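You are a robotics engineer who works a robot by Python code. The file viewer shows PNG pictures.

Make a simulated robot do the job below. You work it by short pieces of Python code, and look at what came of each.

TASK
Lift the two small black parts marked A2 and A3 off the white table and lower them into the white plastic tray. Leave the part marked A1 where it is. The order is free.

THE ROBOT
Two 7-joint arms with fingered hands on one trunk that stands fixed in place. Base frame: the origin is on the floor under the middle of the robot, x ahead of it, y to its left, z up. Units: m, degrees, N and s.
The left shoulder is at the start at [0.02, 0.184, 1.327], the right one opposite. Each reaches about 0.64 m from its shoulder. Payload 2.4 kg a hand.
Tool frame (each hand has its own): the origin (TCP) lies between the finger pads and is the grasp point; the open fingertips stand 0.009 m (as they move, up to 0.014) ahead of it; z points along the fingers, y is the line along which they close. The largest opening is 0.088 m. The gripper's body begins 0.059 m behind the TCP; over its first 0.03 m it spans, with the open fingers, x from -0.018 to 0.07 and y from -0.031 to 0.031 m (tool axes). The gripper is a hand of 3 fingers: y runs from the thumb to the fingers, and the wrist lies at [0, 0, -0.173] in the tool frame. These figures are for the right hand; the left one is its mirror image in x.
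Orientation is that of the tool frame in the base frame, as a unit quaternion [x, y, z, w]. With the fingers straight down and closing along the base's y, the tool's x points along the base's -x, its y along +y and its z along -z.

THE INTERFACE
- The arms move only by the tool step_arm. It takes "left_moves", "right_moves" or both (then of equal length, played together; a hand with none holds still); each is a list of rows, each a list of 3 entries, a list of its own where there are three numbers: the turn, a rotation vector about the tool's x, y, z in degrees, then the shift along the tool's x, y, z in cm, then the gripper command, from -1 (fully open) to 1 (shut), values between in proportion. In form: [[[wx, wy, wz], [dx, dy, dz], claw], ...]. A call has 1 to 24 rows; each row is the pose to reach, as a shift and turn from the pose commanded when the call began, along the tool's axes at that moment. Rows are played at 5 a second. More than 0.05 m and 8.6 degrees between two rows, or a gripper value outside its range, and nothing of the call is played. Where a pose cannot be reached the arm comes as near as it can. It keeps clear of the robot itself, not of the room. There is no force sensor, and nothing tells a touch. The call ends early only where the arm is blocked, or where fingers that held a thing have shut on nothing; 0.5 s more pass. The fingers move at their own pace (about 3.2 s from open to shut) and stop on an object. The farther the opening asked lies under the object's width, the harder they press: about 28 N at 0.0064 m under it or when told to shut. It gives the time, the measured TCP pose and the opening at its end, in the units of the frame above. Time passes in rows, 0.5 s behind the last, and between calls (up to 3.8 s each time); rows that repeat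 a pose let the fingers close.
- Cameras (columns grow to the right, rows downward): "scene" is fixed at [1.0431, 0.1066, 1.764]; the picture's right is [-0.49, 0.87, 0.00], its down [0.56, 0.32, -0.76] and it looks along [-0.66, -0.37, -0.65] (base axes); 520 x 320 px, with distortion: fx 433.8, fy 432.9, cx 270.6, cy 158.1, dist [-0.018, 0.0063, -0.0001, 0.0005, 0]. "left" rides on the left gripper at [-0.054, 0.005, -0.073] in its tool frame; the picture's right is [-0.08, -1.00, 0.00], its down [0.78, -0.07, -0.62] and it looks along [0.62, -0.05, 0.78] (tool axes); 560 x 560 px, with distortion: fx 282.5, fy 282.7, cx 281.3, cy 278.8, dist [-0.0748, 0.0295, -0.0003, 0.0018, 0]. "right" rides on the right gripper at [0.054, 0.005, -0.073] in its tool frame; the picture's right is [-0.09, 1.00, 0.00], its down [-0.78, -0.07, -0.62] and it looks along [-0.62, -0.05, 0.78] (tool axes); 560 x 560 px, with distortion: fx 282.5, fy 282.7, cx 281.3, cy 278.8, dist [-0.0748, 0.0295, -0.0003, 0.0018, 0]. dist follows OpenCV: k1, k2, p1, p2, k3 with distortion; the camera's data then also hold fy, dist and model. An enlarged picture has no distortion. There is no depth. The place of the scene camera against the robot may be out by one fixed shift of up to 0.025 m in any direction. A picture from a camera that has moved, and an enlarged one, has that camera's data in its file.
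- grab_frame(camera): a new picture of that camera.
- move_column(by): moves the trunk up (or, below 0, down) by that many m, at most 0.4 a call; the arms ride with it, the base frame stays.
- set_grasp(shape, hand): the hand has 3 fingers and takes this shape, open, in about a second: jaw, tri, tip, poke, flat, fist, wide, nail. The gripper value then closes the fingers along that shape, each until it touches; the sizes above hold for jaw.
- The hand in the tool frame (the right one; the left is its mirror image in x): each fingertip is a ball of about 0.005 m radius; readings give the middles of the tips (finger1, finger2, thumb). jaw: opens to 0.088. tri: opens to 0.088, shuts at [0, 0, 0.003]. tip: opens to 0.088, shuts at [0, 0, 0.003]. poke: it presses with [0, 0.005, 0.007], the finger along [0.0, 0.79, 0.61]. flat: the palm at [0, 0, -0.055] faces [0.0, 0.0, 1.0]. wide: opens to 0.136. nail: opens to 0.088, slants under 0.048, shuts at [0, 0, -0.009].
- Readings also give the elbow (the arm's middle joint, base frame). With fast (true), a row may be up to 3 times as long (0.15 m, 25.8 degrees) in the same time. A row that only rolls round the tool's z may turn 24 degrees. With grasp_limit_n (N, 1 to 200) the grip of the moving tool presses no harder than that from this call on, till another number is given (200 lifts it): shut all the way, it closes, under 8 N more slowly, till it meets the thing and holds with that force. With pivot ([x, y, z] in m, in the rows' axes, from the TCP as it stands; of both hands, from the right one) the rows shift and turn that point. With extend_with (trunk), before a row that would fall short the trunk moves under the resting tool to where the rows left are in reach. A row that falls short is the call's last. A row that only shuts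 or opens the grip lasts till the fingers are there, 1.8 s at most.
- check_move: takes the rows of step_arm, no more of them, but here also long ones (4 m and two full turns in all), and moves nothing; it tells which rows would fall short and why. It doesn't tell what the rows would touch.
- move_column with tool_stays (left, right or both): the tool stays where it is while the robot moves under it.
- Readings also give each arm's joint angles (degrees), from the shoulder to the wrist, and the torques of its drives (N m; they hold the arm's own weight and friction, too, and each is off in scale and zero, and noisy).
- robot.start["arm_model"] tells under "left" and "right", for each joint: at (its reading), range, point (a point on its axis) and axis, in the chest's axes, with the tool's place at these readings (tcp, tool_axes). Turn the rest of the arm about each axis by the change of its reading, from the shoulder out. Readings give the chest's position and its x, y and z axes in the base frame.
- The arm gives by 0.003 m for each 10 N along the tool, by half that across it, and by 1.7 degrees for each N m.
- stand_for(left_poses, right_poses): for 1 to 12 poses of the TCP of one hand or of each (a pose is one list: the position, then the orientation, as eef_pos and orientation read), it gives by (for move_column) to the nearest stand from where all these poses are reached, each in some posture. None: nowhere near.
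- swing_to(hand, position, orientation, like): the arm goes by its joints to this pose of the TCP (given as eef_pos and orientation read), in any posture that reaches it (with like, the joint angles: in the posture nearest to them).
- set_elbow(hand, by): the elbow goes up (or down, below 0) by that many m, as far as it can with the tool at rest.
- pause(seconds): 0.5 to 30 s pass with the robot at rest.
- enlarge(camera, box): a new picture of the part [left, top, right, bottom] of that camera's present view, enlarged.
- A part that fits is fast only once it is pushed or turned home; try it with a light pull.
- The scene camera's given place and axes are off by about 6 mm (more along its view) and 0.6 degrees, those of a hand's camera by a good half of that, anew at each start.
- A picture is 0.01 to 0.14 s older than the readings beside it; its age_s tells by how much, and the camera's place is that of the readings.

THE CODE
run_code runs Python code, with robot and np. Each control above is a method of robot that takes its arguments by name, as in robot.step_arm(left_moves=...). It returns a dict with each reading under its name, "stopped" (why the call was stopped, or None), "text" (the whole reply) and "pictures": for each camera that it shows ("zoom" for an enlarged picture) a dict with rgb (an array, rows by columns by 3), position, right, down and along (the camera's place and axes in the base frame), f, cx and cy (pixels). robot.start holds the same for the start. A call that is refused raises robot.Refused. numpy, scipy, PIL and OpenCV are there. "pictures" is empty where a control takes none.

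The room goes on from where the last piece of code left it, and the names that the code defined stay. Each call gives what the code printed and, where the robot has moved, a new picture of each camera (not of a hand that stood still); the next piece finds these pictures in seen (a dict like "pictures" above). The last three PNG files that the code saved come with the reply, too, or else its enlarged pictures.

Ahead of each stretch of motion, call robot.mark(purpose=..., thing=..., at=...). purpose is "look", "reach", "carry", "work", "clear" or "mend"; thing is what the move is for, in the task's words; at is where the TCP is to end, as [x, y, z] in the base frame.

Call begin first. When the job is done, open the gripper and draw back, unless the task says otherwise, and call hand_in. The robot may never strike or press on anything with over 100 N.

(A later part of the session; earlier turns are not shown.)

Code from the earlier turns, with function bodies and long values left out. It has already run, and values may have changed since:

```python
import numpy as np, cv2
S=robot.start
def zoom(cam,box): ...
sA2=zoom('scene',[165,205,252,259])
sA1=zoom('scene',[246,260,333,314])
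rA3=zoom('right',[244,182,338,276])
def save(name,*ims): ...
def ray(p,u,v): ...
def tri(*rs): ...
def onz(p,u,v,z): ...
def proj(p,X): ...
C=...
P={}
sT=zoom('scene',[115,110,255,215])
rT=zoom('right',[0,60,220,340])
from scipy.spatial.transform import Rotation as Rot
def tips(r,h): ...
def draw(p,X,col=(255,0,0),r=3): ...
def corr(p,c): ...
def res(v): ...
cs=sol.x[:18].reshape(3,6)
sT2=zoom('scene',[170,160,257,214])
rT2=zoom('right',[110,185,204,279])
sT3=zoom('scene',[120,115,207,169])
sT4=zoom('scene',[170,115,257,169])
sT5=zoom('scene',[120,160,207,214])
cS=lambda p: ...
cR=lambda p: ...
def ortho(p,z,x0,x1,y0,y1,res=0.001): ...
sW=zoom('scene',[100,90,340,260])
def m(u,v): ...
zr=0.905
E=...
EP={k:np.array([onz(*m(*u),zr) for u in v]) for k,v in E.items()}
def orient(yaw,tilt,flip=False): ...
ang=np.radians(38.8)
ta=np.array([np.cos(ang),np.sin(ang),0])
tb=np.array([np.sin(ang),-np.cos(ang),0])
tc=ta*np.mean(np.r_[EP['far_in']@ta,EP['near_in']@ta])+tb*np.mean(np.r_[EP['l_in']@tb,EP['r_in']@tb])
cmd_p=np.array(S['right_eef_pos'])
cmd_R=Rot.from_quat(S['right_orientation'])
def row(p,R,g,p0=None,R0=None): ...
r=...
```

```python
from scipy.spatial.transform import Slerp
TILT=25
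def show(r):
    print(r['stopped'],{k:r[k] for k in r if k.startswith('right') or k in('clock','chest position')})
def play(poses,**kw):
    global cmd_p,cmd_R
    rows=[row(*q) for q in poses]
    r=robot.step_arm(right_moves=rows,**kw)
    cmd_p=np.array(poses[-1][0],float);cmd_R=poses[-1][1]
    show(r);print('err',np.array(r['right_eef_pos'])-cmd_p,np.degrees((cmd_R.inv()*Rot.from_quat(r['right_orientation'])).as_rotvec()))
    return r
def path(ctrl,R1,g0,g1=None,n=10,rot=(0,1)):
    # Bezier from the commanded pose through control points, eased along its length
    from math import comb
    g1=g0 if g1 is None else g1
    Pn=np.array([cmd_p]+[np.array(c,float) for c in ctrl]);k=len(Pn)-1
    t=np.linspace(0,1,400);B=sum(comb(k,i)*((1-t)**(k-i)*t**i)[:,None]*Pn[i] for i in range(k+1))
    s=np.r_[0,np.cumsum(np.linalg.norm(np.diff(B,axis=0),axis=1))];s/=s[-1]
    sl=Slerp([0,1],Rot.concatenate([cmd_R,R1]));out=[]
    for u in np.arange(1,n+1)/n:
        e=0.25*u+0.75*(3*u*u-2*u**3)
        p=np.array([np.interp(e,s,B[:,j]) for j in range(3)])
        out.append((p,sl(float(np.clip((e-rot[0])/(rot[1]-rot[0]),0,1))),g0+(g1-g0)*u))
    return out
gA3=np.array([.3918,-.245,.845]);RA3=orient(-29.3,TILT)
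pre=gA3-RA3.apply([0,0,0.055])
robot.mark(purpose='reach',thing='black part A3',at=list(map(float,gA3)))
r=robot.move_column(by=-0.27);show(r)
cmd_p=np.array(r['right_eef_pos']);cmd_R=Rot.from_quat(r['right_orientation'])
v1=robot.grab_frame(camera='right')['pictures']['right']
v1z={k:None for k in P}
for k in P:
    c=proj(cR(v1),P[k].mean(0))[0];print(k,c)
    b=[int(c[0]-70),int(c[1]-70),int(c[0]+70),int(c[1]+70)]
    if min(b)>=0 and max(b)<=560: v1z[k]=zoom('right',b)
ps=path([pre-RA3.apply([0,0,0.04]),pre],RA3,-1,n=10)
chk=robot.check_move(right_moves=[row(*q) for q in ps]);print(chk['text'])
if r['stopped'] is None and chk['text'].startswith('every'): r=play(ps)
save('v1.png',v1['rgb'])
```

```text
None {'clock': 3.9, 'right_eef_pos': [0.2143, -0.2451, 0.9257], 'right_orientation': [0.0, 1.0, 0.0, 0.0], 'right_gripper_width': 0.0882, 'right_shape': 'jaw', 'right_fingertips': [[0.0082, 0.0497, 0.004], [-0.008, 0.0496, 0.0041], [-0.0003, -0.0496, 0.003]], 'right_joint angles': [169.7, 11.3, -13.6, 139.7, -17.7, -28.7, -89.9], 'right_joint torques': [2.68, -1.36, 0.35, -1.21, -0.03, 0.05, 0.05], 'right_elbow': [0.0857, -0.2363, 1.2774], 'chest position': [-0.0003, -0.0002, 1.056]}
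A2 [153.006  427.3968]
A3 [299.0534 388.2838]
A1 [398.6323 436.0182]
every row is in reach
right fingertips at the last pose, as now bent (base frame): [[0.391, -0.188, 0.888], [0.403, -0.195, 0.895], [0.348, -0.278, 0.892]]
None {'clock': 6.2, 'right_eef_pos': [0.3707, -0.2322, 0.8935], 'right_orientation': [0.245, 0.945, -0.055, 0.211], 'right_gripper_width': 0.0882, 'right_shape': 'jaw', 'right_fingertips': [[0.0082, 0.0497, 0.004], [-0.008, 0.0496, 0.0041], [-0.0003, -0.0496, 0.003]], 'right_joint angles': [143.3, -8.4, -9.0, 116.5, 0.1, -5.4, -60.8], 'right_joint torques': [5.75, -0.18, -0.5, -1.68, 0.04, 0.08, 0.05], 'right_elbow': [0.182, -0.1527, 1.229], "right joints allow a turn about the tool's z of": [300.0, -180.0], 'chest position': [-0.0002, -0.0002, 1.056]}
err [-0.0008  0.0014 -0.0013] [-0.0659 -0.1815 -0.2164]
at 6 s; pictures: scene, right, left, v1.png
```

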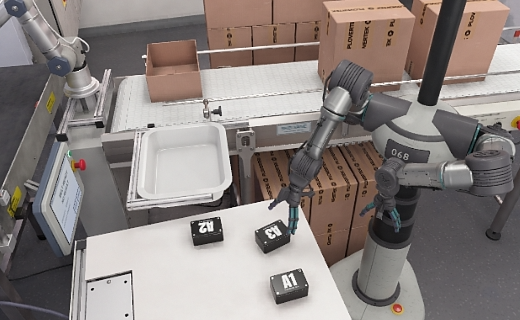

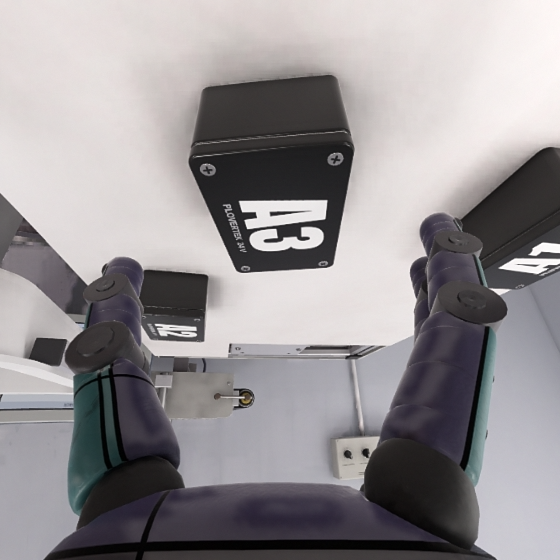

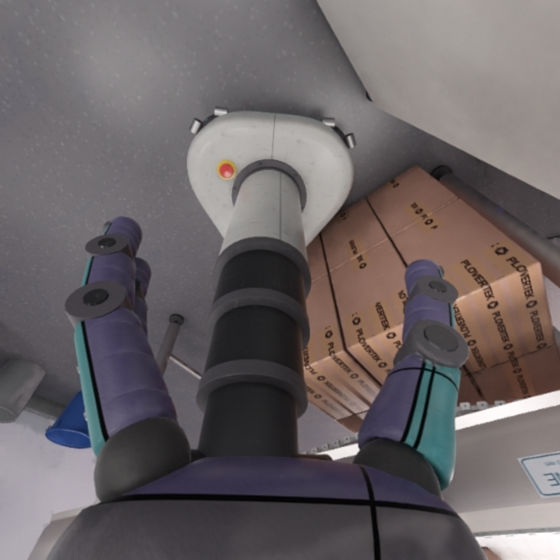

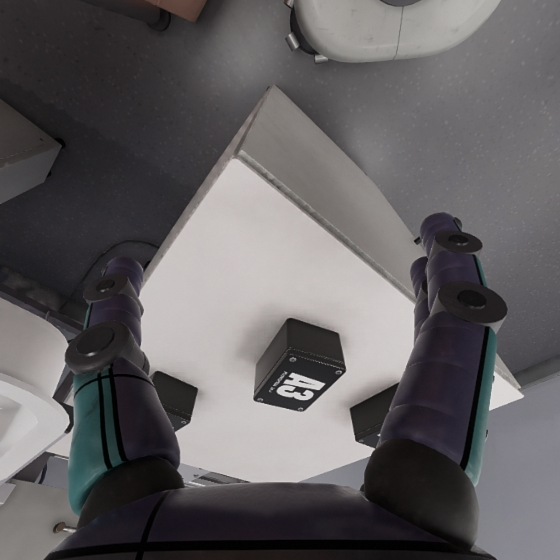

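```python
v2=seen['right']
print(proj(v2,P['A3']),proj(v1,P['A3']))
uv=[(207.5,169.5),(244.5,268.5),(323.5,264),(335,159)]
Q=[]
for u,w in zip(uv,C['A3'][3]):
    x,e=tri(ray(v2,*u),ray(cR(rA3),w[0]-520,w[1]));print(x,np.round(e,4));Q.append(x)
print(np.mean(Q,0))
for z in(0.818,0.821,0.824,0.827): print(z,onz(v2,204,87,z),onz(v2,335,75,z),onz(v2,270,79,z)@np.array([.872,-.489,0]))
print(onz(v2,270,148,.861)@np.array([.872,-.489,0]))
z=zoom('scene',[235,160,365,260]);save('s.png',z['rgb'],draw(v2,P['A3']))
```

```text
[[210.8543 176.7147]
 [247.3491 271.0671]
 [323.5861 265.95  ]
 [335.5181 166.1052]] [[294.5611 359.6146]
 [262.1055 399.6363]
 [302.2461 408.6774]
 [340.0287 371.9846]]
[ 0.3504 -0.2467  0.8595] [0.0012 0.0012]
[ 0.4114 -0.2813  0.8601] [0.001 0.001]
[ 0.4336 -0.2436  0.8596] [0.0001 0.0001]
[ 0.3743 -0.2094  0.8558] [0.0005 0.0005]
[ 0.3924 -0.2452  0.8587]
0.818 [ 0.3425 -0.2472  0.818 ] [ 0.3685 -0.202   0.818 ] 0.41930169542916623
0.821 [ 0.3415 -0.2457  0.821 ] [ 0.3669 -0.2017  0.821 ] 0.4177535131125488
0.824 [ 0.3406 -0.2443  0.824 ] [ 0.3653 -0.2014  0.824 ] 0.41620533079593147
0.827 [ 0.3396 -0.2428  0.827 ] [ 0.3636 -0.2011  0.827 ] 0.41465714847931406
0.41752451769370236
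at 6 s; pictures: s.png
```

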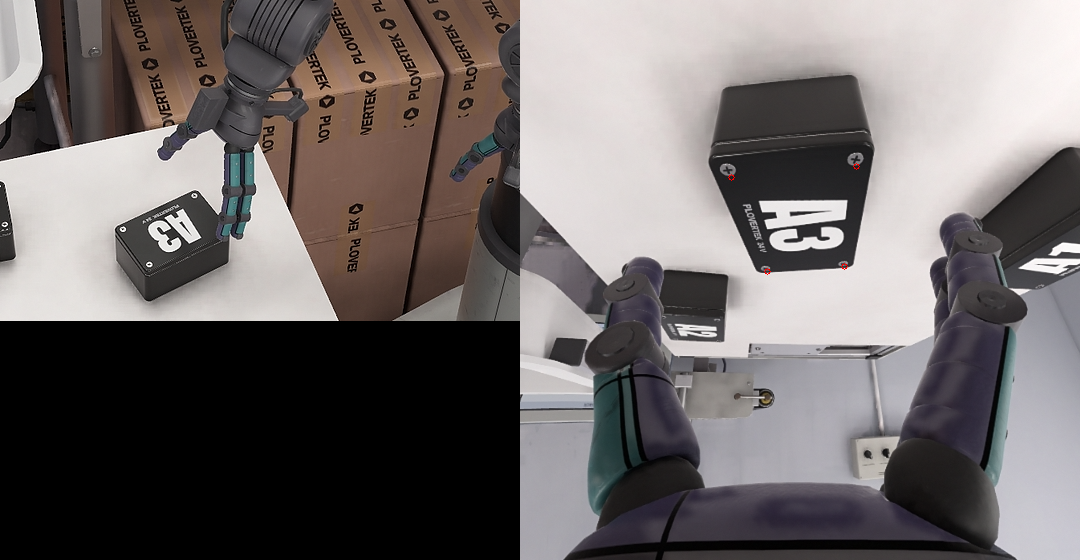

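```python
gA3=np.array([.392,-.246,.844])
ps=path([gA3],RA3,-1,-0.75,n=5)+[(gA3,RA3,1)]*2
r=play(ps,grasp_limit_n=25)
rg3=r
z=zoom('scene',[225,170,355,270]);save('s.png',z['rgb'])
```

```text
None {'clock': 9.7, 'right_eef_pos': [0.3939, -0.2455, 0.8432], 'right_orientation': [0.246, 0.945, -0.055, 0.21], 'right_gripper_width': 0.048, 'right_shape': 'jaw', 'right_fingertips': [[0.0081, 0.0295, 0.0034], [-0.0081, 0.0289, 0.0029], [0.0, -0.0312, 0.0017]], 'right_joint angles': [129.7, -5.8, -10.7, 107.3, -0.6, -0.8, -60.5], 'right_joint torques': [6.7, 0.11, -0.64, -1.48, 0.01, 0.09, 0.02], 'right_elbow': [0.2206, -0.1643, 1.1898], "right joints allow a turn about the tool's z of": [310.0, -270.0], 'chest position': [-0.0002, -0.0002, 1.056]}
err [ 0.0019  0.0005 -0.0008] [-0.0136 -0.067  -0.1145]
at 10 s; pictures: scene, right, s.png
```

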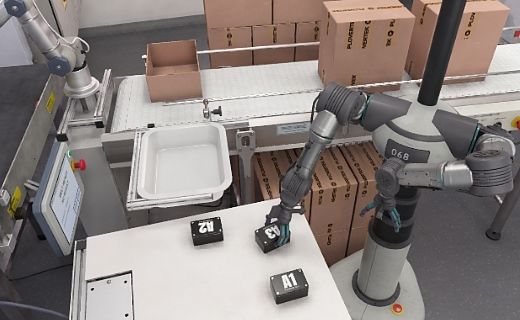

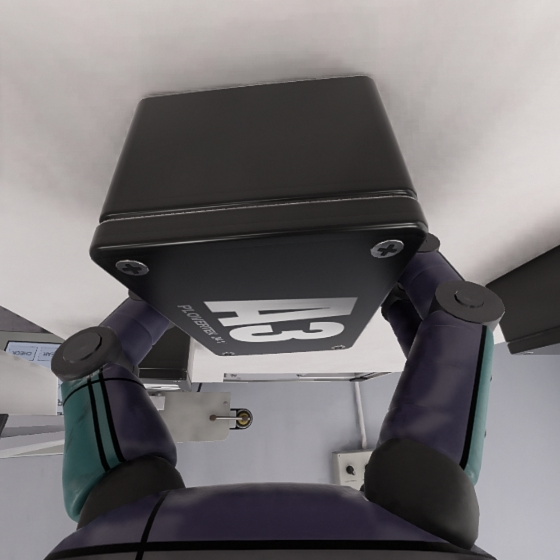

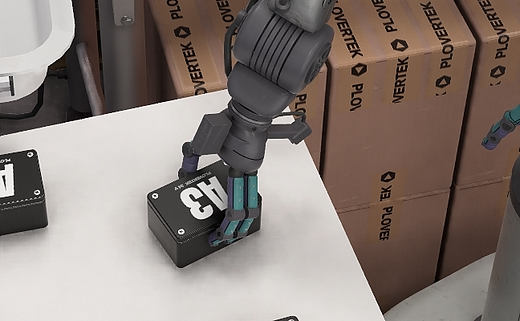

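```python
v3=seen['right']
pA=tc-0.045*ta+0.006*tb;pB=tc+0.055*ta+0.006*tb
RT=orient(-51.2,TILT)
ps=path([[.392,-.246,.94],[.385,-.246,1.0],[.335,-.42,.97],pA-0.01*tb+[0,0,1.0],pA+[0,0,.915]],RT,1,n=20,rot=(0.15,0.85))
pp=np.array([q[0] for q in ps]);print(pp,np.linalg.norm(np.diff(pp,axis=0),axis=1).max())
chk=robot.check_move(right_moves=[row(*q) for q in ps]+[row(pA+[0,0,.86],RT,1)]);print(chk['text'])
over=(pp[:,1]<-0.35)&(pp@tb<0.63)
print(pp[over,2].min())
if chk['text'].startswith('every') and pp[over,2].min()>0.95:
    robot.mark(purpose='carry',thing='black part A3 into the white plastic tray',at=list(map(float,pA+[0,0,.863])))
    r=play(ps)
    z=zoom('scene',[120,100,260,215]);save('s.png',z['rgb'])
```

```text
[[ 0.392  -0.246   0.8532]
 [ 0.3918 -0.2462  0.8677]
 [ 0.391  -0.2474  0.8867]
 [ 0.389  -0.2519  0.9092]
 [ 0.3844 -0.2637  0.9324]
 [ 0.3768 -0.2852  0.9508]
 [ 0.3673 -0.3131  0.9627]
 [ 0.357  -0.3442  0.97  ]
 [ 0.3462 -0.3769  0.9742]
 [ 0.3354 -0.4104  0.9763]
 [ 0.3245 -0.4439  0.9768]
 [ 0.3139 -0.4769  0.976 ]
 [ 0.3038 -0.5088  0.9738]
 [ 0.2943 -0.539   0.9703]
 [ 0.2857 -0.5667  0.9652]
 [ 0.2783 -0.5912  0.9581]
 [ 0.2725 -0.6115  0.9486]
 [ 0.2691 -0.6257  0.9365]
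 [ 0.268  -0.6327  0.924 ]
 [ 0.2683 -0.6345  0.915 ]] 0.03527355072343963
every row is in reach
right fingertips at the last pose, as now bent (base frame): [[0.287, -0.612, 0.854], [0.296, -0.623, 0.861], [0.245, -0.654, 0.858]]
0.9651606137991456
None {'clock': 14.3, 'right_eef_pos': [0.2666, -0.6351, 0.9153], 'right_orientation': [0.421, 0.881, -0.092, 0.195], 'right_gripper_width': 0.048, 'right_shape': 'jaw', 'right_fingertips': [[0.0081, 0.0295, 0.0034], [-0.0081, 0.0289, 0.0029], [0.0, -0.0312, 0.0017]], 'right_joint angles': [141.7, 59.0, -30.1, 47.5, -13.8, -43.4, -96.8], 'right_joint torques': [3.42, -5.08, 0.92, -2.73, 0.06, 0.06, -0.02], 'right_elbow': [0.1091, -0.3986, 1.1309], "right joints allow a turn about the tool's z of": [300.0, -90.0], 'chest position': [-0.0003, -0.0003, 1.0561]}
err [-0.0017 -0.0006  0.0003] [-0.1688  0.096  -0.0795]
at 14 s; pictures: scene, right, s.png
```

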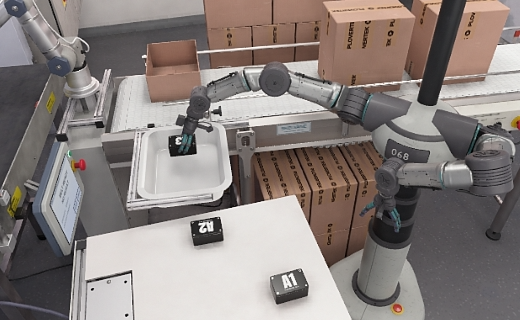

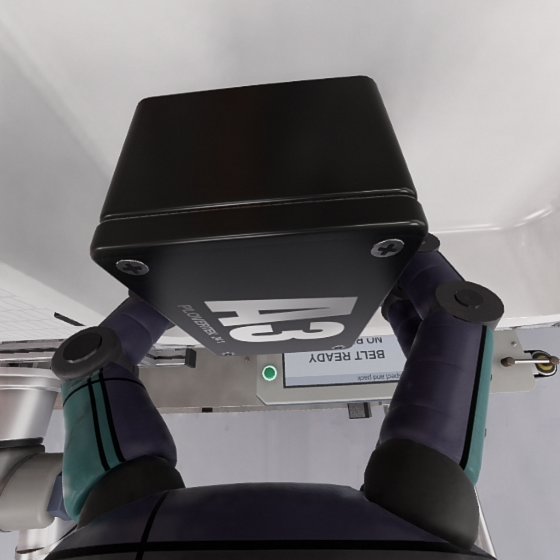

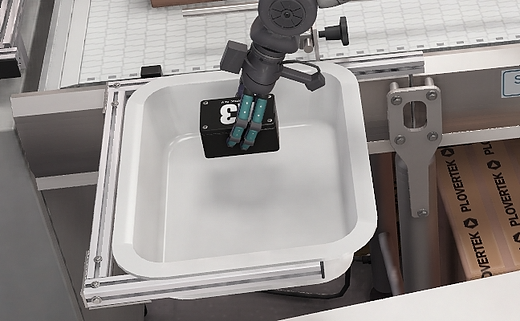

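```python
v4=seen['right']
z4=zoom('right',[410,150,560,340])
im=z4['rgb'].astype(float);im=np.clip((im-120)*2.2,0,255)
z5=zoom('right',[0,150,150,360]);im5=np.clip((z5['rgb'].astype(float)-120)*2.2,0,255)
save('s.png',im,im5)
for u in[(445,229),(500,229)]:
    for z in(.85,.845,.84,.835,.83):
        x=onz(v4,*u,z);print(u,z,x@ta,x@tb)
for z in(.85,.845,.84,.835,.83): print(z,[round(onz(*m(*u),z)@tb,4) for u in[(220,260),(211,510)]],[round(onz(cR(rT),*u,z)@tb,4) for u in[(0,285),(200,414)]])
```

```text
(445, 229) 0.85 -0.08453151831536147 0.7390551799373274
(445, 229) 0.845 -0.07981512608207489 0.7463454049652786
(445, 229) 0.84 -0.07509873384878848 0.7536356299932299
(445, 229) 0.835 -0.07038234161550203 0.760925855021181
(445, 229) 0.83 -0.06566594938221562 0.7682160800491322
(500, 229) 0.85 -0.04514981090327118 0.7434111375408815
(500, 229) 0.845 -0.038593151968485166 0.7509049119895596
(500, 229) 0.84 -0.03203649303369914 0.7583986864382375
(500, 229) 0.835 -0.02547983409891313 0.7658924608869155
(500, 229) 0.83 -0.018923175164127174 0.7733862353355936
0.85 [np.float64(0.7511), np.float64(0.7504)] [np.float64(0.7387), np.float64(0.7495)]
0.845 [np.float64(0.7522), np.float64(0.7515)] [np.float64(0.7441), np.float64(0.7551)]
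0.84 [np.float64(0.7532), np.float64(0.7525)] [np.float64(0.7496), np.float64(0.7606)]
0.835 [np.float64(0.7543), np.float64(0.7536)] [np.float64(0.755), np.float64(0.7662)]
0.83 [np.float64(0.7553), np.float64(0.7546)] [np.float64(0.7604), np.float64(0.7717)]
at 14 s; pictures: s.png
```

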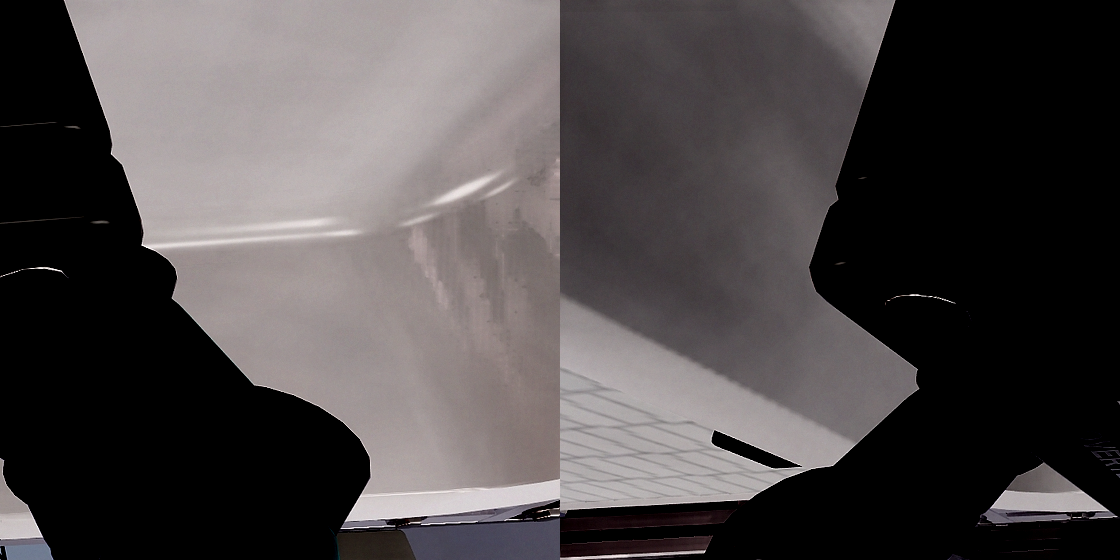

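```python
r=play(path([pA+[0,0,.859]],RT,1,n=7))
z=zoom('scene',[135,115,235,185]);save('s.png',z['rgb'])
```

```text
None {'clock': 16.1, 'right_eef_pos': [0.2676, -0.6341, 0.8594], 'right_orientation': [0.421, 0.881, -0.092, 0.196], 'right_gripper_width': 0.048, 'right_shape': 'jaw', 'right_fingertips': [[0.0081, 0.0295, 0.0034], [-0.0081, 0.0289, 0.0029], [0.0, -0.0312, 0.0017]], 'right_joint angles': [129.4, 63.3, -20.9, 46.7, -13.1, -36.7, -97.6], 'right_joint torques': [3.53, -3.93, 0.67, -2.54, 0.0, 0.02, -0.03], 'right_elbow': [0.1114, -0.4017, 1.1002], "right joints allow a turn about the tool's z of": [300.0, -90.0], 'chest position': [-0.0003, -0.0003, 1.0561]}
err [-0.0007  0.0004  0.0004] [-0.2171 -0.0049 -0.0688]
at 16 s; pictures: scene, right, s.png
```

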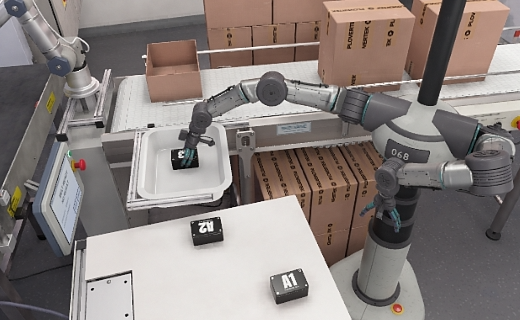

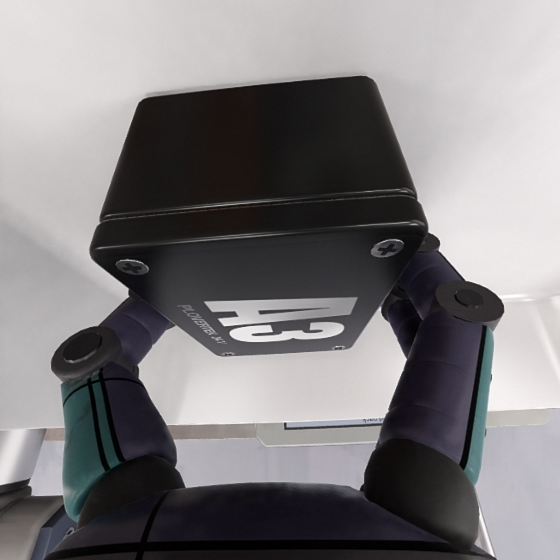

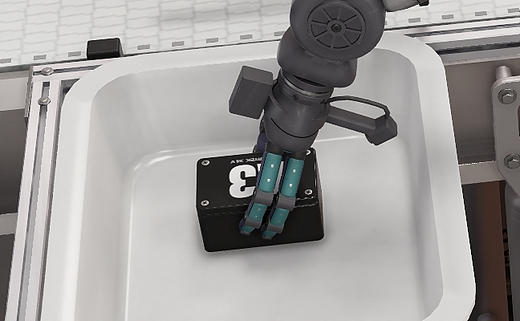

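```python
v5=seen['right']
z6=zoom('right',[440,230,560,350]);z7=zoom('right',[100,20,420,220])
s8=zoom('scene',[150,135,220,185])
f=lambda p:np.clip((p['rgb'].astype(float)-130)*2.4,0,255)
save('s.png',f(z6),f(z7));save('s2.png',s8['rgb'],f(s8))
for z in(.85,.845,.84,.835,.83,.825):
    print(z,[np.round(onz(z4,*u,z)@np.c_[ta,tb],4) for u in[(300,223),(300,235),(480,185)]],np.round(onz(v5,515,297,z)@np.c_[ta,tb],4))
print(np.abs(v5['rgb'][60:360,90:430].astype(int)-v4['rgb'][60:360,90:430]).mean())
for v in(v3,v4,v5):
    g=v['rgb'].mean(2);print([int(np.argmax(g[40:200,c]<90))+40 for c in(160,250,350)])
```

```text
0.85 [array([-0.0615,  0.7373]), array([-0.0588,  0.7421]), array([-0.0293,  0.7283])] [-0.07   0.724]
0.845 [array([-0.0557,  0.7445]), array([-0.0529,  0.7495]), array([-0.022,  0.735])] [-0.0588  0.7379]
0.84 [array([-0.0499,  0.7517]), array([-0.047 ,  0.7569]), array([-0.0147,  0.7418])] [-0.0475  0.7517]
0.835 [array([-0.0441,  0.7589]), array([-0.0411,  0.7644]), array([-0.0074,  0.7486])] [-0.0362  0.7655]
0.83 [array([-0.0383,  0.7661]), array([-0.0352,  0.7718]), array([-0.0001,  0.7554])] [-0.025   0.7794]
0.825 [array([-0.0325,  0.7733]), array([-0.0292,  0.7792]), array([0.0071, 0.7622])] [-0.0137  0.7932]
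8.052222222222222
[96, 86, 77]
[96, 86, 77]
[96, 86, 77]
at 16 s; pictures: s.png, s2.png
```

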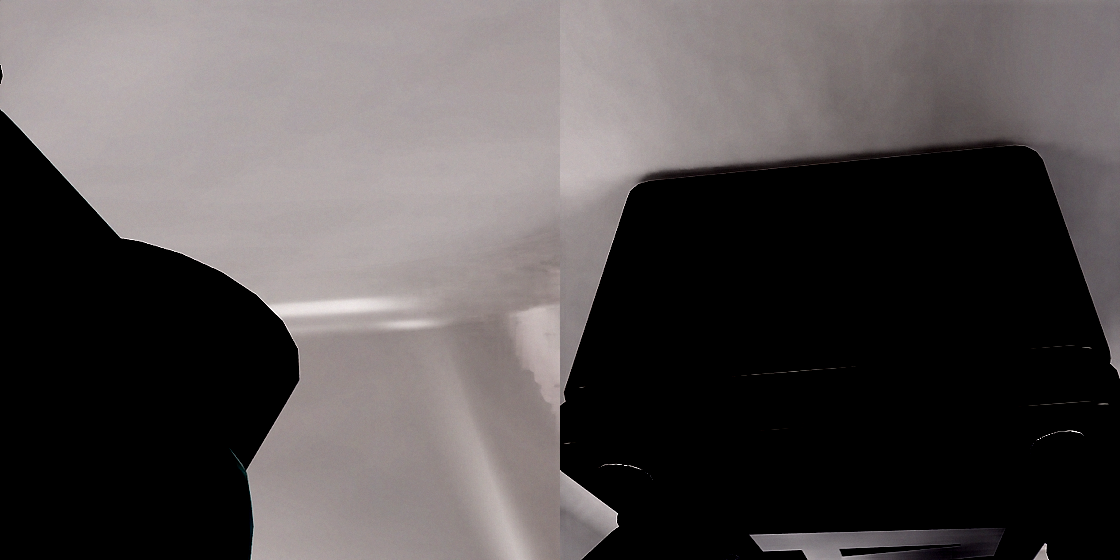

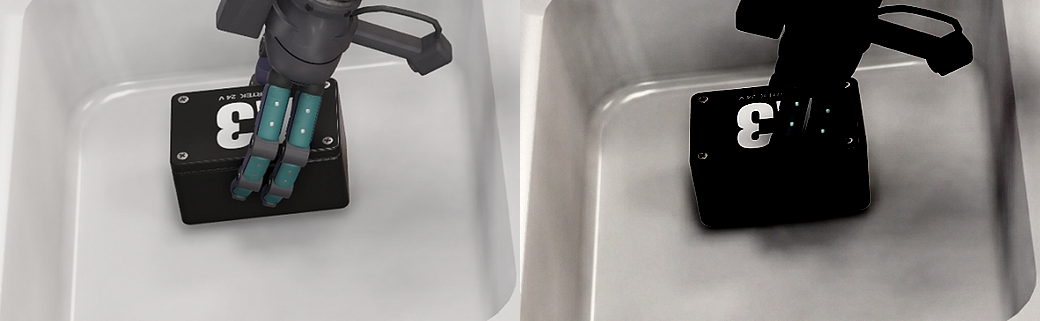

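```python
r=play(path([pA+[0,0,.856]],RT,1,n=2))
v=robot.grab_frame(camera='right')['pictures']['right']
g=v['rgb'].mean(2);print([int(np.argmax(g[40:200,c]<90))+40 for c in(160,250,350)])
z7=zoom('right',[100,20,420,220]);s8=zoom('scene',[150,135,220,185]);save('s.png',f(z7),s8['rgb'])
```

```text
None {'clock': 16.7, 'right_eef_pos': [0.2683, -0.6337, 0.8603], 'right_orientation': [0.42, 0.881, -0.092, 0.197], 'right_gripper_width': 0.0477, 'right_shape': 'jaw', 'right_fingertips': [[0.0081, 0.0295, 0.0034], [-0.0081, 0.0289, 0.0029], [0.0, -0.0312, 0.0017]], 'right_joint angles': [128.4, 63.5, -19.8, 46.1, -13.0, -36.7, -97.7], 'right_joint torques': [2.15, -2.48, 0.55, -0.36, 0.05, -0.27, -0.04], 'right_elbow': [0.1116, -0.4026, 1.0978], "right joints allow a turn about the tool's z of": [300.0, -90.0], 'chest position': [0.0005, -0.0005, 1.056]}
err [-0.      0.0008  0.0043] [-0.2879 -0.1165 -0.159 ]
[97, 87, 78]
at 17 s; pictures: scene, s.png
```

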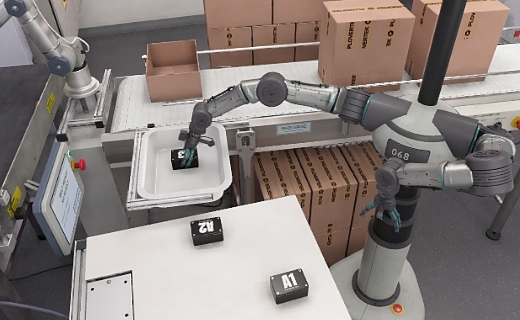

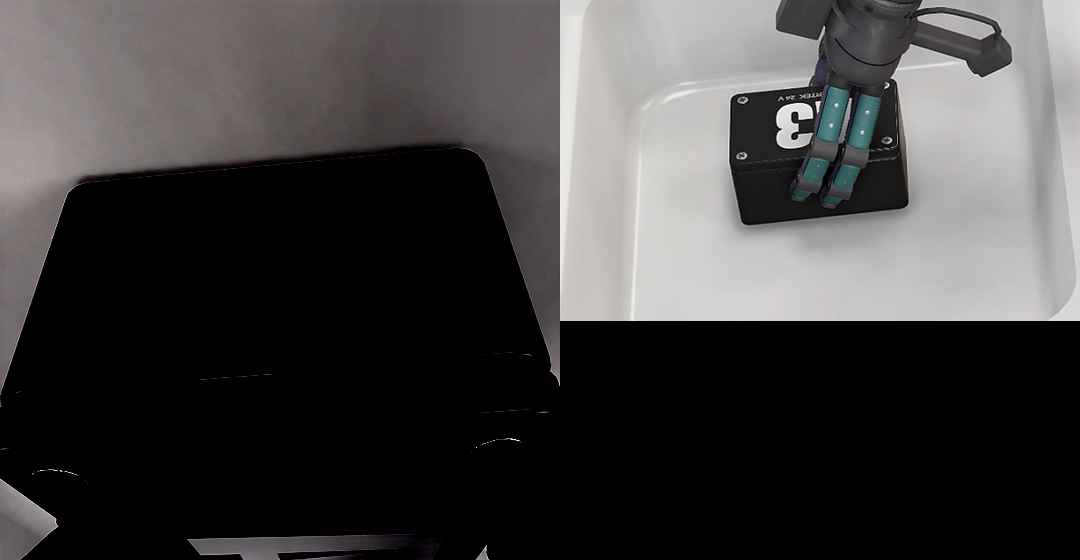

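```python
G=-0.8
robot.mark(purpose='clear',thing='black part A3',at=list(map(float,pA+[0,0,.859])))
r=play([(cmd_p,cmd_R,G)])
if r['right_gripper_width']<0.07: r=play([(cmd_p,cmd_R,G)]*2)
gA2=np.array([.4625,-.4095,.844]);RA2=orient(-47.6,TILT)
pre=gA2-RA2.apply([0,0,0.06])
ps=path([pA-0.01*tb+[0,0,.96],pA-0.02*tb+[0,0,.99],pre+[-.01,0,.09],pre+[-.005,.008,.075],pre],RA2,G,n=17,rot=(0.2,0.8))
th=np.array([q[0]+q[1].apply([0,-.056,.009]) for q in ps]);print(np.c_[[q[0] for q in ps],th@ta,th[:,2]])
chk=robot.check_move(right_moves=[row(*q) for q in ps]+[row(gA2,RA2,G)]);print(chk['text'])
near=(th@ta>-0.13)&(th@ta<0.04);print(th[near,2].min())
if r['right_gripper_width']>0.07 and chk['text'].startswith('every') and th[near,2].min()>0.92:
    robot.mark(purpose='reach',thing='black part A2',at=list(map(float,gA2)))
    r=play(ps)
    z=zoom('scene',[120,120,290,260]);save('s.png',z['rgb'])
```

```text
None {'clock': 18.4, 'right_eef_pos': [0.2679, -0.6342, 0.8559], 'right_orientation': [0.419, 0.882, -0.092, 0.196], 'right_gripper_width': 0.0782, 'right_shape': 'jaw', 'right_fingertips': [[0.0085, 0.0448, 0.0038], [-0.0083, 0.0441, 0.0041], [-0.0001, -0.0461, 0.0028]], 'right_joint angles': [127.8, 63.5, -19.5, 46.0, -12.9, -36.6, -97.7], 'right_joint torques': [3.74, -4.23, 0.61, -2.27, 0.0, 0.07, 0.02], 'right_elbow': [0.1142, -0.4017, 1.097], "right joints allow a turn about the tool's z of": [300.0, -90.0], 'chest position': [-0.0008, -0.0003, 1.0563]}
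err [-0.0004  0.0003 -0.0001] [-0.2726 -0.0039 -0.3188]
[[ 0.2678 -0.6338  0.8653 -0.2445  0.8571]
 [ 0.267  -0.6323  0.8803 -0.2441  0.8722]
 [ 0.2668 -0.629   0.9002 -0.2422  0.892 ]
 [ 0.2695 -0.6208  0.9229 -0.235   0.9147]
 [ 0.2783 -0.6047  0.9436 -0.218   0.9354]
 [ 0.2928 -0.5822  0.9581 -0.1926  0.95  ]
 [ 0.3105 -0.5567  0.9673 -0.1627  0.9592]
 [ 0.3299 -0.5298  0.9728 -0.1307  0.9646]
 [ 0.3501 -0.5025  0.9753 -0.0979  0.9671]
 [ 0.3704 -0.4757  0.9753 -0.0652  0.9672]
 [ 0.3902 -0.4501  0.9728 -0.0337  0.9647]
 [ 0.4088 -0.4266  0.9673 -0.0043  0.9592]
 [ 0.4254 -0.4065  0.9575  0.0211  0.9494]
 [ 0.4375 -0.3933  0.9415  0.0389  0.9333]
 [ 0.443  -0.3894  0.9227  0.0456  0.9145]
 [ 0.4447 -0.3899  0.9077  0.0466  0.8995]
 [ 0.4454 -0.3908  0.8984  0.0466  0.8902]]
every row is in reach
right fingertips at the last pose, as now bent (base frame): [[0.492, -0.375, 0.837], [0.501, -0.386, 0.844], [0.429, -0.441, 0.841]]
0.9333276127062978
None {'clock': 22.3, 'right_eef_pos': [0.4467, -0.3914, 0.8991], 'right_orientation': [0.395, 0.893, -0.09, 0.198], 'right_gripper_width': 0.0782, 'right_shape': 'jaw', 'right_fingertips': [[0.0085, 0.0448, 0.0038], [-0.0083, 0.0441, 0.0041], [-0.0001, -0.0461, 0.0028]], 'right_joint angles': [124.2, 13.5, -19.7, 70.1, -5.0, -31.2, -58.7], 'right_joint torques': [7.06, -1.11, -0.4, -2.51, -0.01, 0.1, 0.03], 'right_elbow': [0.2247, -0.2463, 1.1633], "right joints allow a turn about the tool's z of": [270.0, -140.0], 'chest position': [-0.0007, -0.0002, 1.0563]}
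err [ 0.0013 -0.0006  0.0007] [ 0.2992 -0.1124  0.0561]
at 22 s; pictures: scene, right, s.png
```

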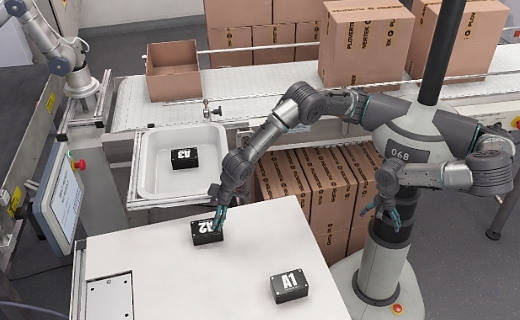

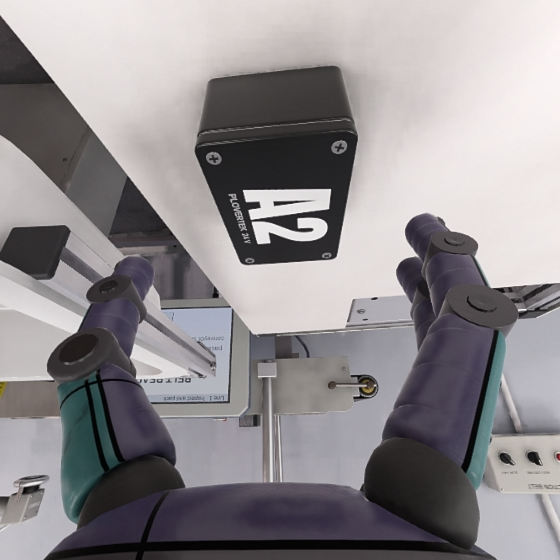

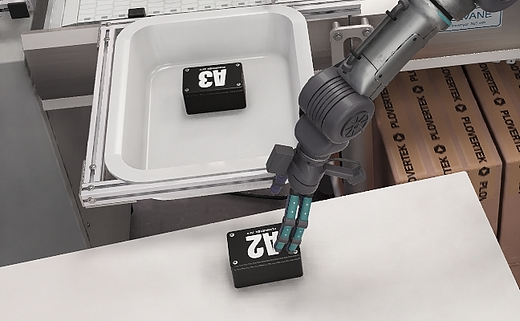

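```python
v6=seen['right']
uv=[(213,158),(249.5,260.5),(326,256),(339,147)]
print(proj(v6,P['A2']))
Q=np.array([onz(v6,*u,0.859) for u in uv]);print(Q,Q.mean(0))
Q=np.array([tri(ray(v6,*u),ray(cS(sA2),*w))[0] for u,w in zip(uv,C['A2'][1])]);print(Q,Q.mean(0))
for u in[(53,277),(205,374)]: print(onz(v6,*u,0.8995)@ta)
print((gA2+RA2.apply([0,-.056,0]))@ta,(gA2+RA2.apply([0,-.056,-.04]))@ta)
```

```text
[[218.4368 166.4556]
 [252.2088 263.8113]
 [327.6728 258.3802]
 [340.679  155.6146]]
[[ 0.4207 -0.3971  0.859 ]
 [ 0.4691 -0.4502  0.859 ]
 [ 0.502  -0.4215  0.859 ]
 [ 0.4533 -0.3678  0.859 ]] [ 0.4613 -0.4092  0.859 ]
[[ 0.4211 -0.399   0.8576]
 [ 0.469  -0.4503  0.8592]
 [ 0.5011 -0.4209  0.8598]
 [ 0.4536 -0.3688  0.8591]] [ 0.4612 -0.4098  0.8589]
0.02826437941244781
0.022076202076206648
0.04796005123507711 0.04689859442638616
at 22 s; pictures: none, as the robot has not moved
```

```python
gA2=np.array([.461,-.4095,.8435])
r=play(path([gA2],RA2,G,n=5)+[(gA2,RA2,1)]*2,grasp_limit_n=25)
rg2=r
z=zoom('scene',[150,170,280,270]);save('s.png',z['rgb'])
```

```text
None {'clock': 25.7, 'right_eef_pos': [0.4597, -0.4088, 0.843], 'right_orientation': [0.396, 0.892, -0.09, 0.198], 'right_gripper_width': 0.0476, 'right_shape': 'jaw', 'right_fingertips': [[0.0079, 0.0291, 0.0042], [-0.0083, 0.0292, 0.0034], [-0.0004, -0.0315, 0.0016]], 'right_joint angles': [110.3, 18.1, -16.2, 56.3, -4.5, -30.8, -59.3], 'right_joint torques': [7.77, -0.79, -0.44, -2.2, -0.01, 0.08, 0.03], 'right_elbow': [0.2414, -0.2628, 1.1073], "right joints allow a turn about the tool's z of": [260.0, -140.0], 'chest position': [-0.0007, -0.0002, 1.0563]}
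err [-0.0013  0.0007 -0.0005] [ 0.3321 -0.1252  0.2036]
at 26 s; pictures: scene, right, s.png
```

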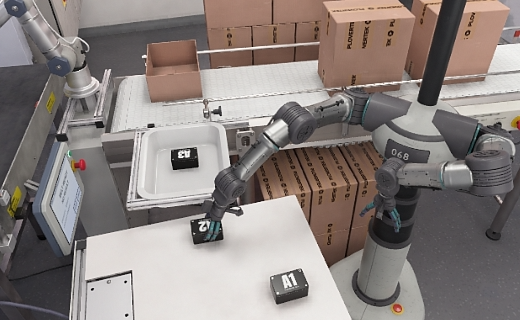

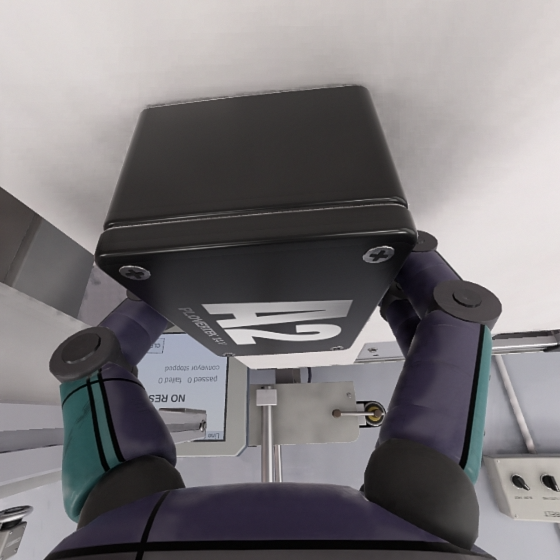

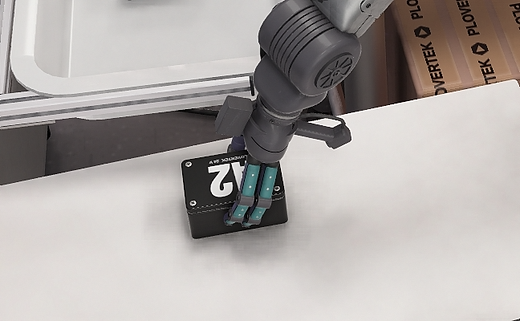

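```python
e=pB+[0,0,.866]
ps=path([gA2+[0,0,.11],gA2+[-.003,.006,.20],pB-0.008*tb+[0,0,1.03],pB+[0,0,.94],e],RT,1,n=20,rot=(0.25,0.75))
ps+=[(pB+[0,0,.861],RT,1),(pB+[0,0,.858],RT,1)]
pp=np.array([q[0] for q in ps]);print(np.c_[pp@ta,pp@tb,pp[:,2]])
chk=robot.check_move(right_moves=[row(*q) for q in ps]);print(chk['text'])
over=(pp@ta<0.075)&(pp@ta>-0.045);print(pp[over,2].min())
if chk['text'].startswith('every') and pp[over,2].min()>0.95:
    robot.mark(purpose='carry',thing='black part A2 into the white plastic tray',at=list(map(float,pB+[0,0,.858])))
    r=play(ps)
    z=zoom('scene',[120,110,260,215]);save('s.png',z['rgb'])
```

```text
[[ 0.1027  0.608   0.8506]
 [ 0.1026  0.608   0.8617]
 [ 0.1023  0.6079  0.8764]
 [ 0.1013  0.6079  0.8942]
 [ 0.0987  0.6082  0.9145]
 [ 0.0931  0.6092  0.9364]
 [ 0.0827  0.6113  0.9585]
 [ 0.0662  0.6152  0.9778]
 [ 0.0439  0.6209  0.9912]
 [ 0.0184  0.6277  0.997 ]
 [-0.0076  0.6351  0.9954]
 [-0.0319  0.6424  0.9872]
 [-0.0526  0.6489  0.9734]
 [-0.0684  0.6543  0.9556]
 [-0.0789  0.6581  0.9359]
 [-0.0847  0.6605  0.9164]
 [-0.0874  0.6618  0.8989]
 [-0.0883  0.6624  0.8842]
 [-0.0885  0.6626  0.8731]
 [-0.0885  0.6627  0.866 ]
 [-0.0885  0.6627  0.861 ]
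 [-0.0885  0.6627  0.858 ]]
every row is in reach
right fingertips at the last pose, as now bent (base frame): [[0.365, -0.549, 0.851], [0.374, -0.561, 0.858], [0.323, -0.592, 0.857]]
0.9777634307109792
None {'clock': 30.6, 'right_eef_pos': [0.3462, -0.5723, 0.8599], 'right_orientation': [0.422, 0.88, -0.092, 0.197], 'right_gripper_width': 0.0476, 'right_shape': 'jaw', 'right_fingertips': [[0.0079, 0.0291, 0.0042], [-0.0083, 0.0292, 0.0034], [-0.0004, -0.0315, 0.0016]], 'right_joint angles': [120.0, 47.6, -18.3, 52.2, -8.1, -32.8, -84.1], 'right_joint torques': [4.23, -2.26, 0.52, -1.51, 0.1, -0.07, -0.06], 'right_elbow': [0.1657, -0.367, 1.1128], "right joints allow a turn about the tool's z of": [290.0, -110.0], 'chest position': [-0.0, 0.0007, 1.0575]}
err [-0.0001 -0.0004  0.0019] [-0.2324 -0.1174  0.0912]
at 31 s; pictures: scene, right, s.png
```

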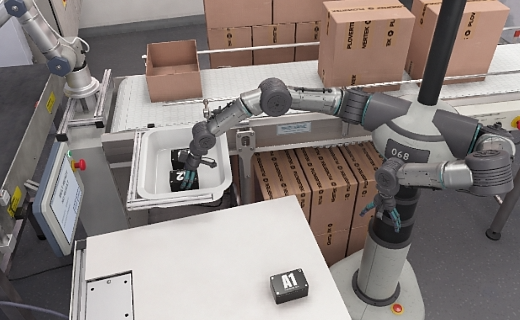

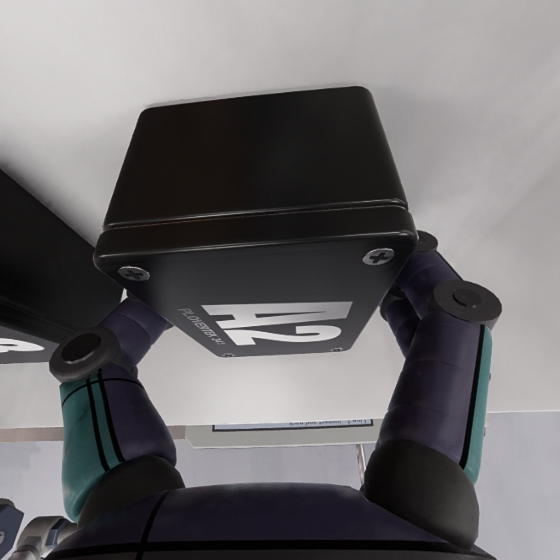

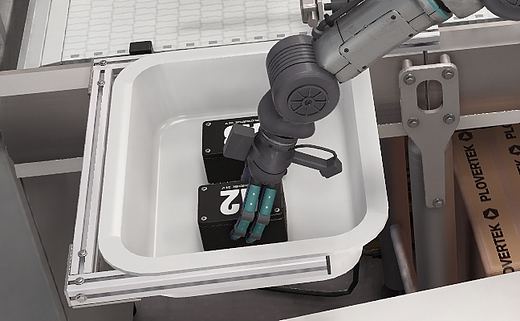

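```python
end=pB-0.11*tb+[0,0,1.03]
robot.mark(purpose='clear',thing='black part A2',at=list(map(float,end)))
r=play([(cmd_p,cmd_R,G)])
if r['right_gripper_width']>0.07:
    ps=path([pB-0.003*tb+[0,0,.95],pB-0.03*tb+[0,0,1.0],end],RT,G,n=11)
    ps=[(p,R,G if p[2]<0.91 else -1) for p,R,g in ps]
    chk=robot.check_move(right_moves=[row(*q) for q in ps]);print(chk['text'])
    if chk['text'].startswith('every'): r=play(ps)
z=zoom('scene',[115,110,255,215]);za=zoom('scene',[246,260,333,314])
save('s.png',sT['rgb'],z['rgb']);save('s2.png',sA1['rgb'],za['rgb'])
```

```text
None {'clock': 32.3, 'right_eef_pos': [0.347, -0.5719, 0.859], 'right_orientation': [0.421, 0.881, -0.093, 0.195], 'right_gripper_width': 0.078, 'right_shape': 'jaw', 'right_fingertips': [[0.0085, 0.0443, 0.0032], [-0.0083, 0.0448, 0.0035], [0.0004, -0.0455, 0.0025]], 'right_joint angles': [119.7, 47.6, -18.2, 52.0, -8.1, -32.8, -84.0], 'right_joint torques': [5.49, -2.84, 0.17, -2.39, 0.01, 0.07, 0.01], 'right_elbow': [0.1669, -0.3652, 1.1107], "right joints allow a turn about the tool's z of": [290.0, -110.0], 'chest position': [0.0003, 0.0005, 1.0574]}
err [ 0.0007 -0.      0.001 ] [-0.0679  0.0477 -0.1018]
every row is in reach
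right fingertips at the last pose, as now bent (base frame): [[0.308, -0.454, 1.023], [0.318, -0.465, 1.03], [0.242, -0.515, 1.029]]
None {'clock': 35.0, 'right_eef_pos': [0.2767, -0.4875, 1.0294], 'right_orientation': [0.421, 0.881, -0.094, 0.195], 'right_gripper_width': 0.0876, 'right_shape': 'jaw', 'right_fingertips': [[0.0079, 0.0488, 0.0039], [-0.007, 0.0489, 0.0034], [0.0001, -0.0499, 0.003]], 'right_joint angles': [167.4, 19.2, -44.6, 95.7, -8.9, -37.2, -81.4], 'right_joint torques': [2.92, -3.16, 0.39, -2.74, -0.02, 0.02, 0.06], 'right_elbow': [0.0847, -0.2813, 1.2681], "right joints allow a turn about the tool's z of": [310.0, -90.0], 'chest position': [0.0001, 0.0005, 1.0571]}
err [-0.0006 -0.0014 -0.0006] [ 0.033  -0.0006 -0.1242]
at 35 s; pictures: scene, right, s.png, s2.png
```

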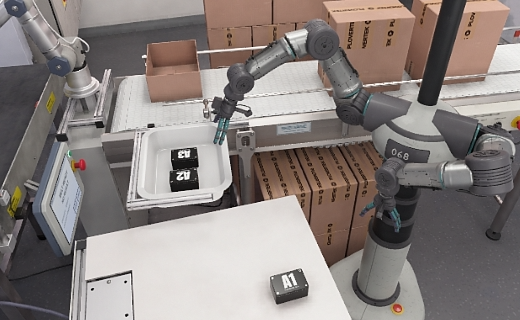

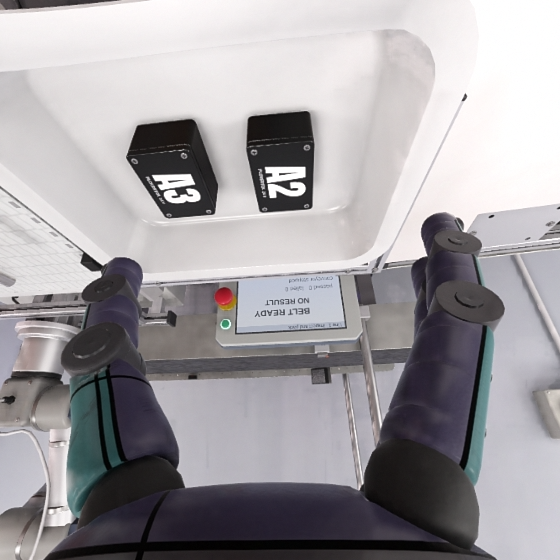

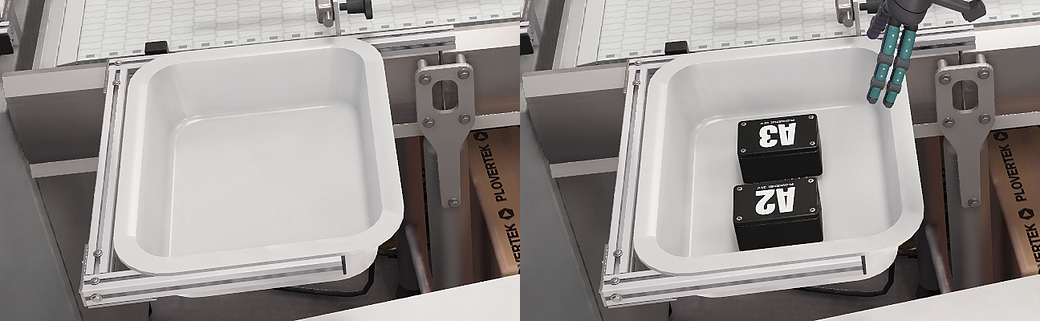

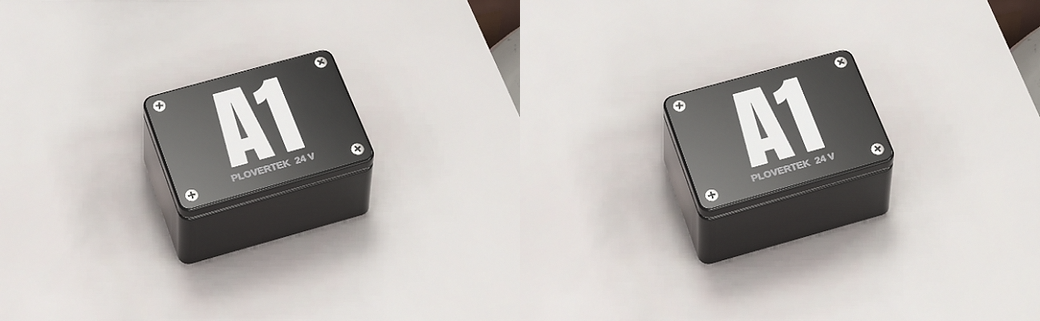

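Request:
hand_in()

```text
Handed in.
```

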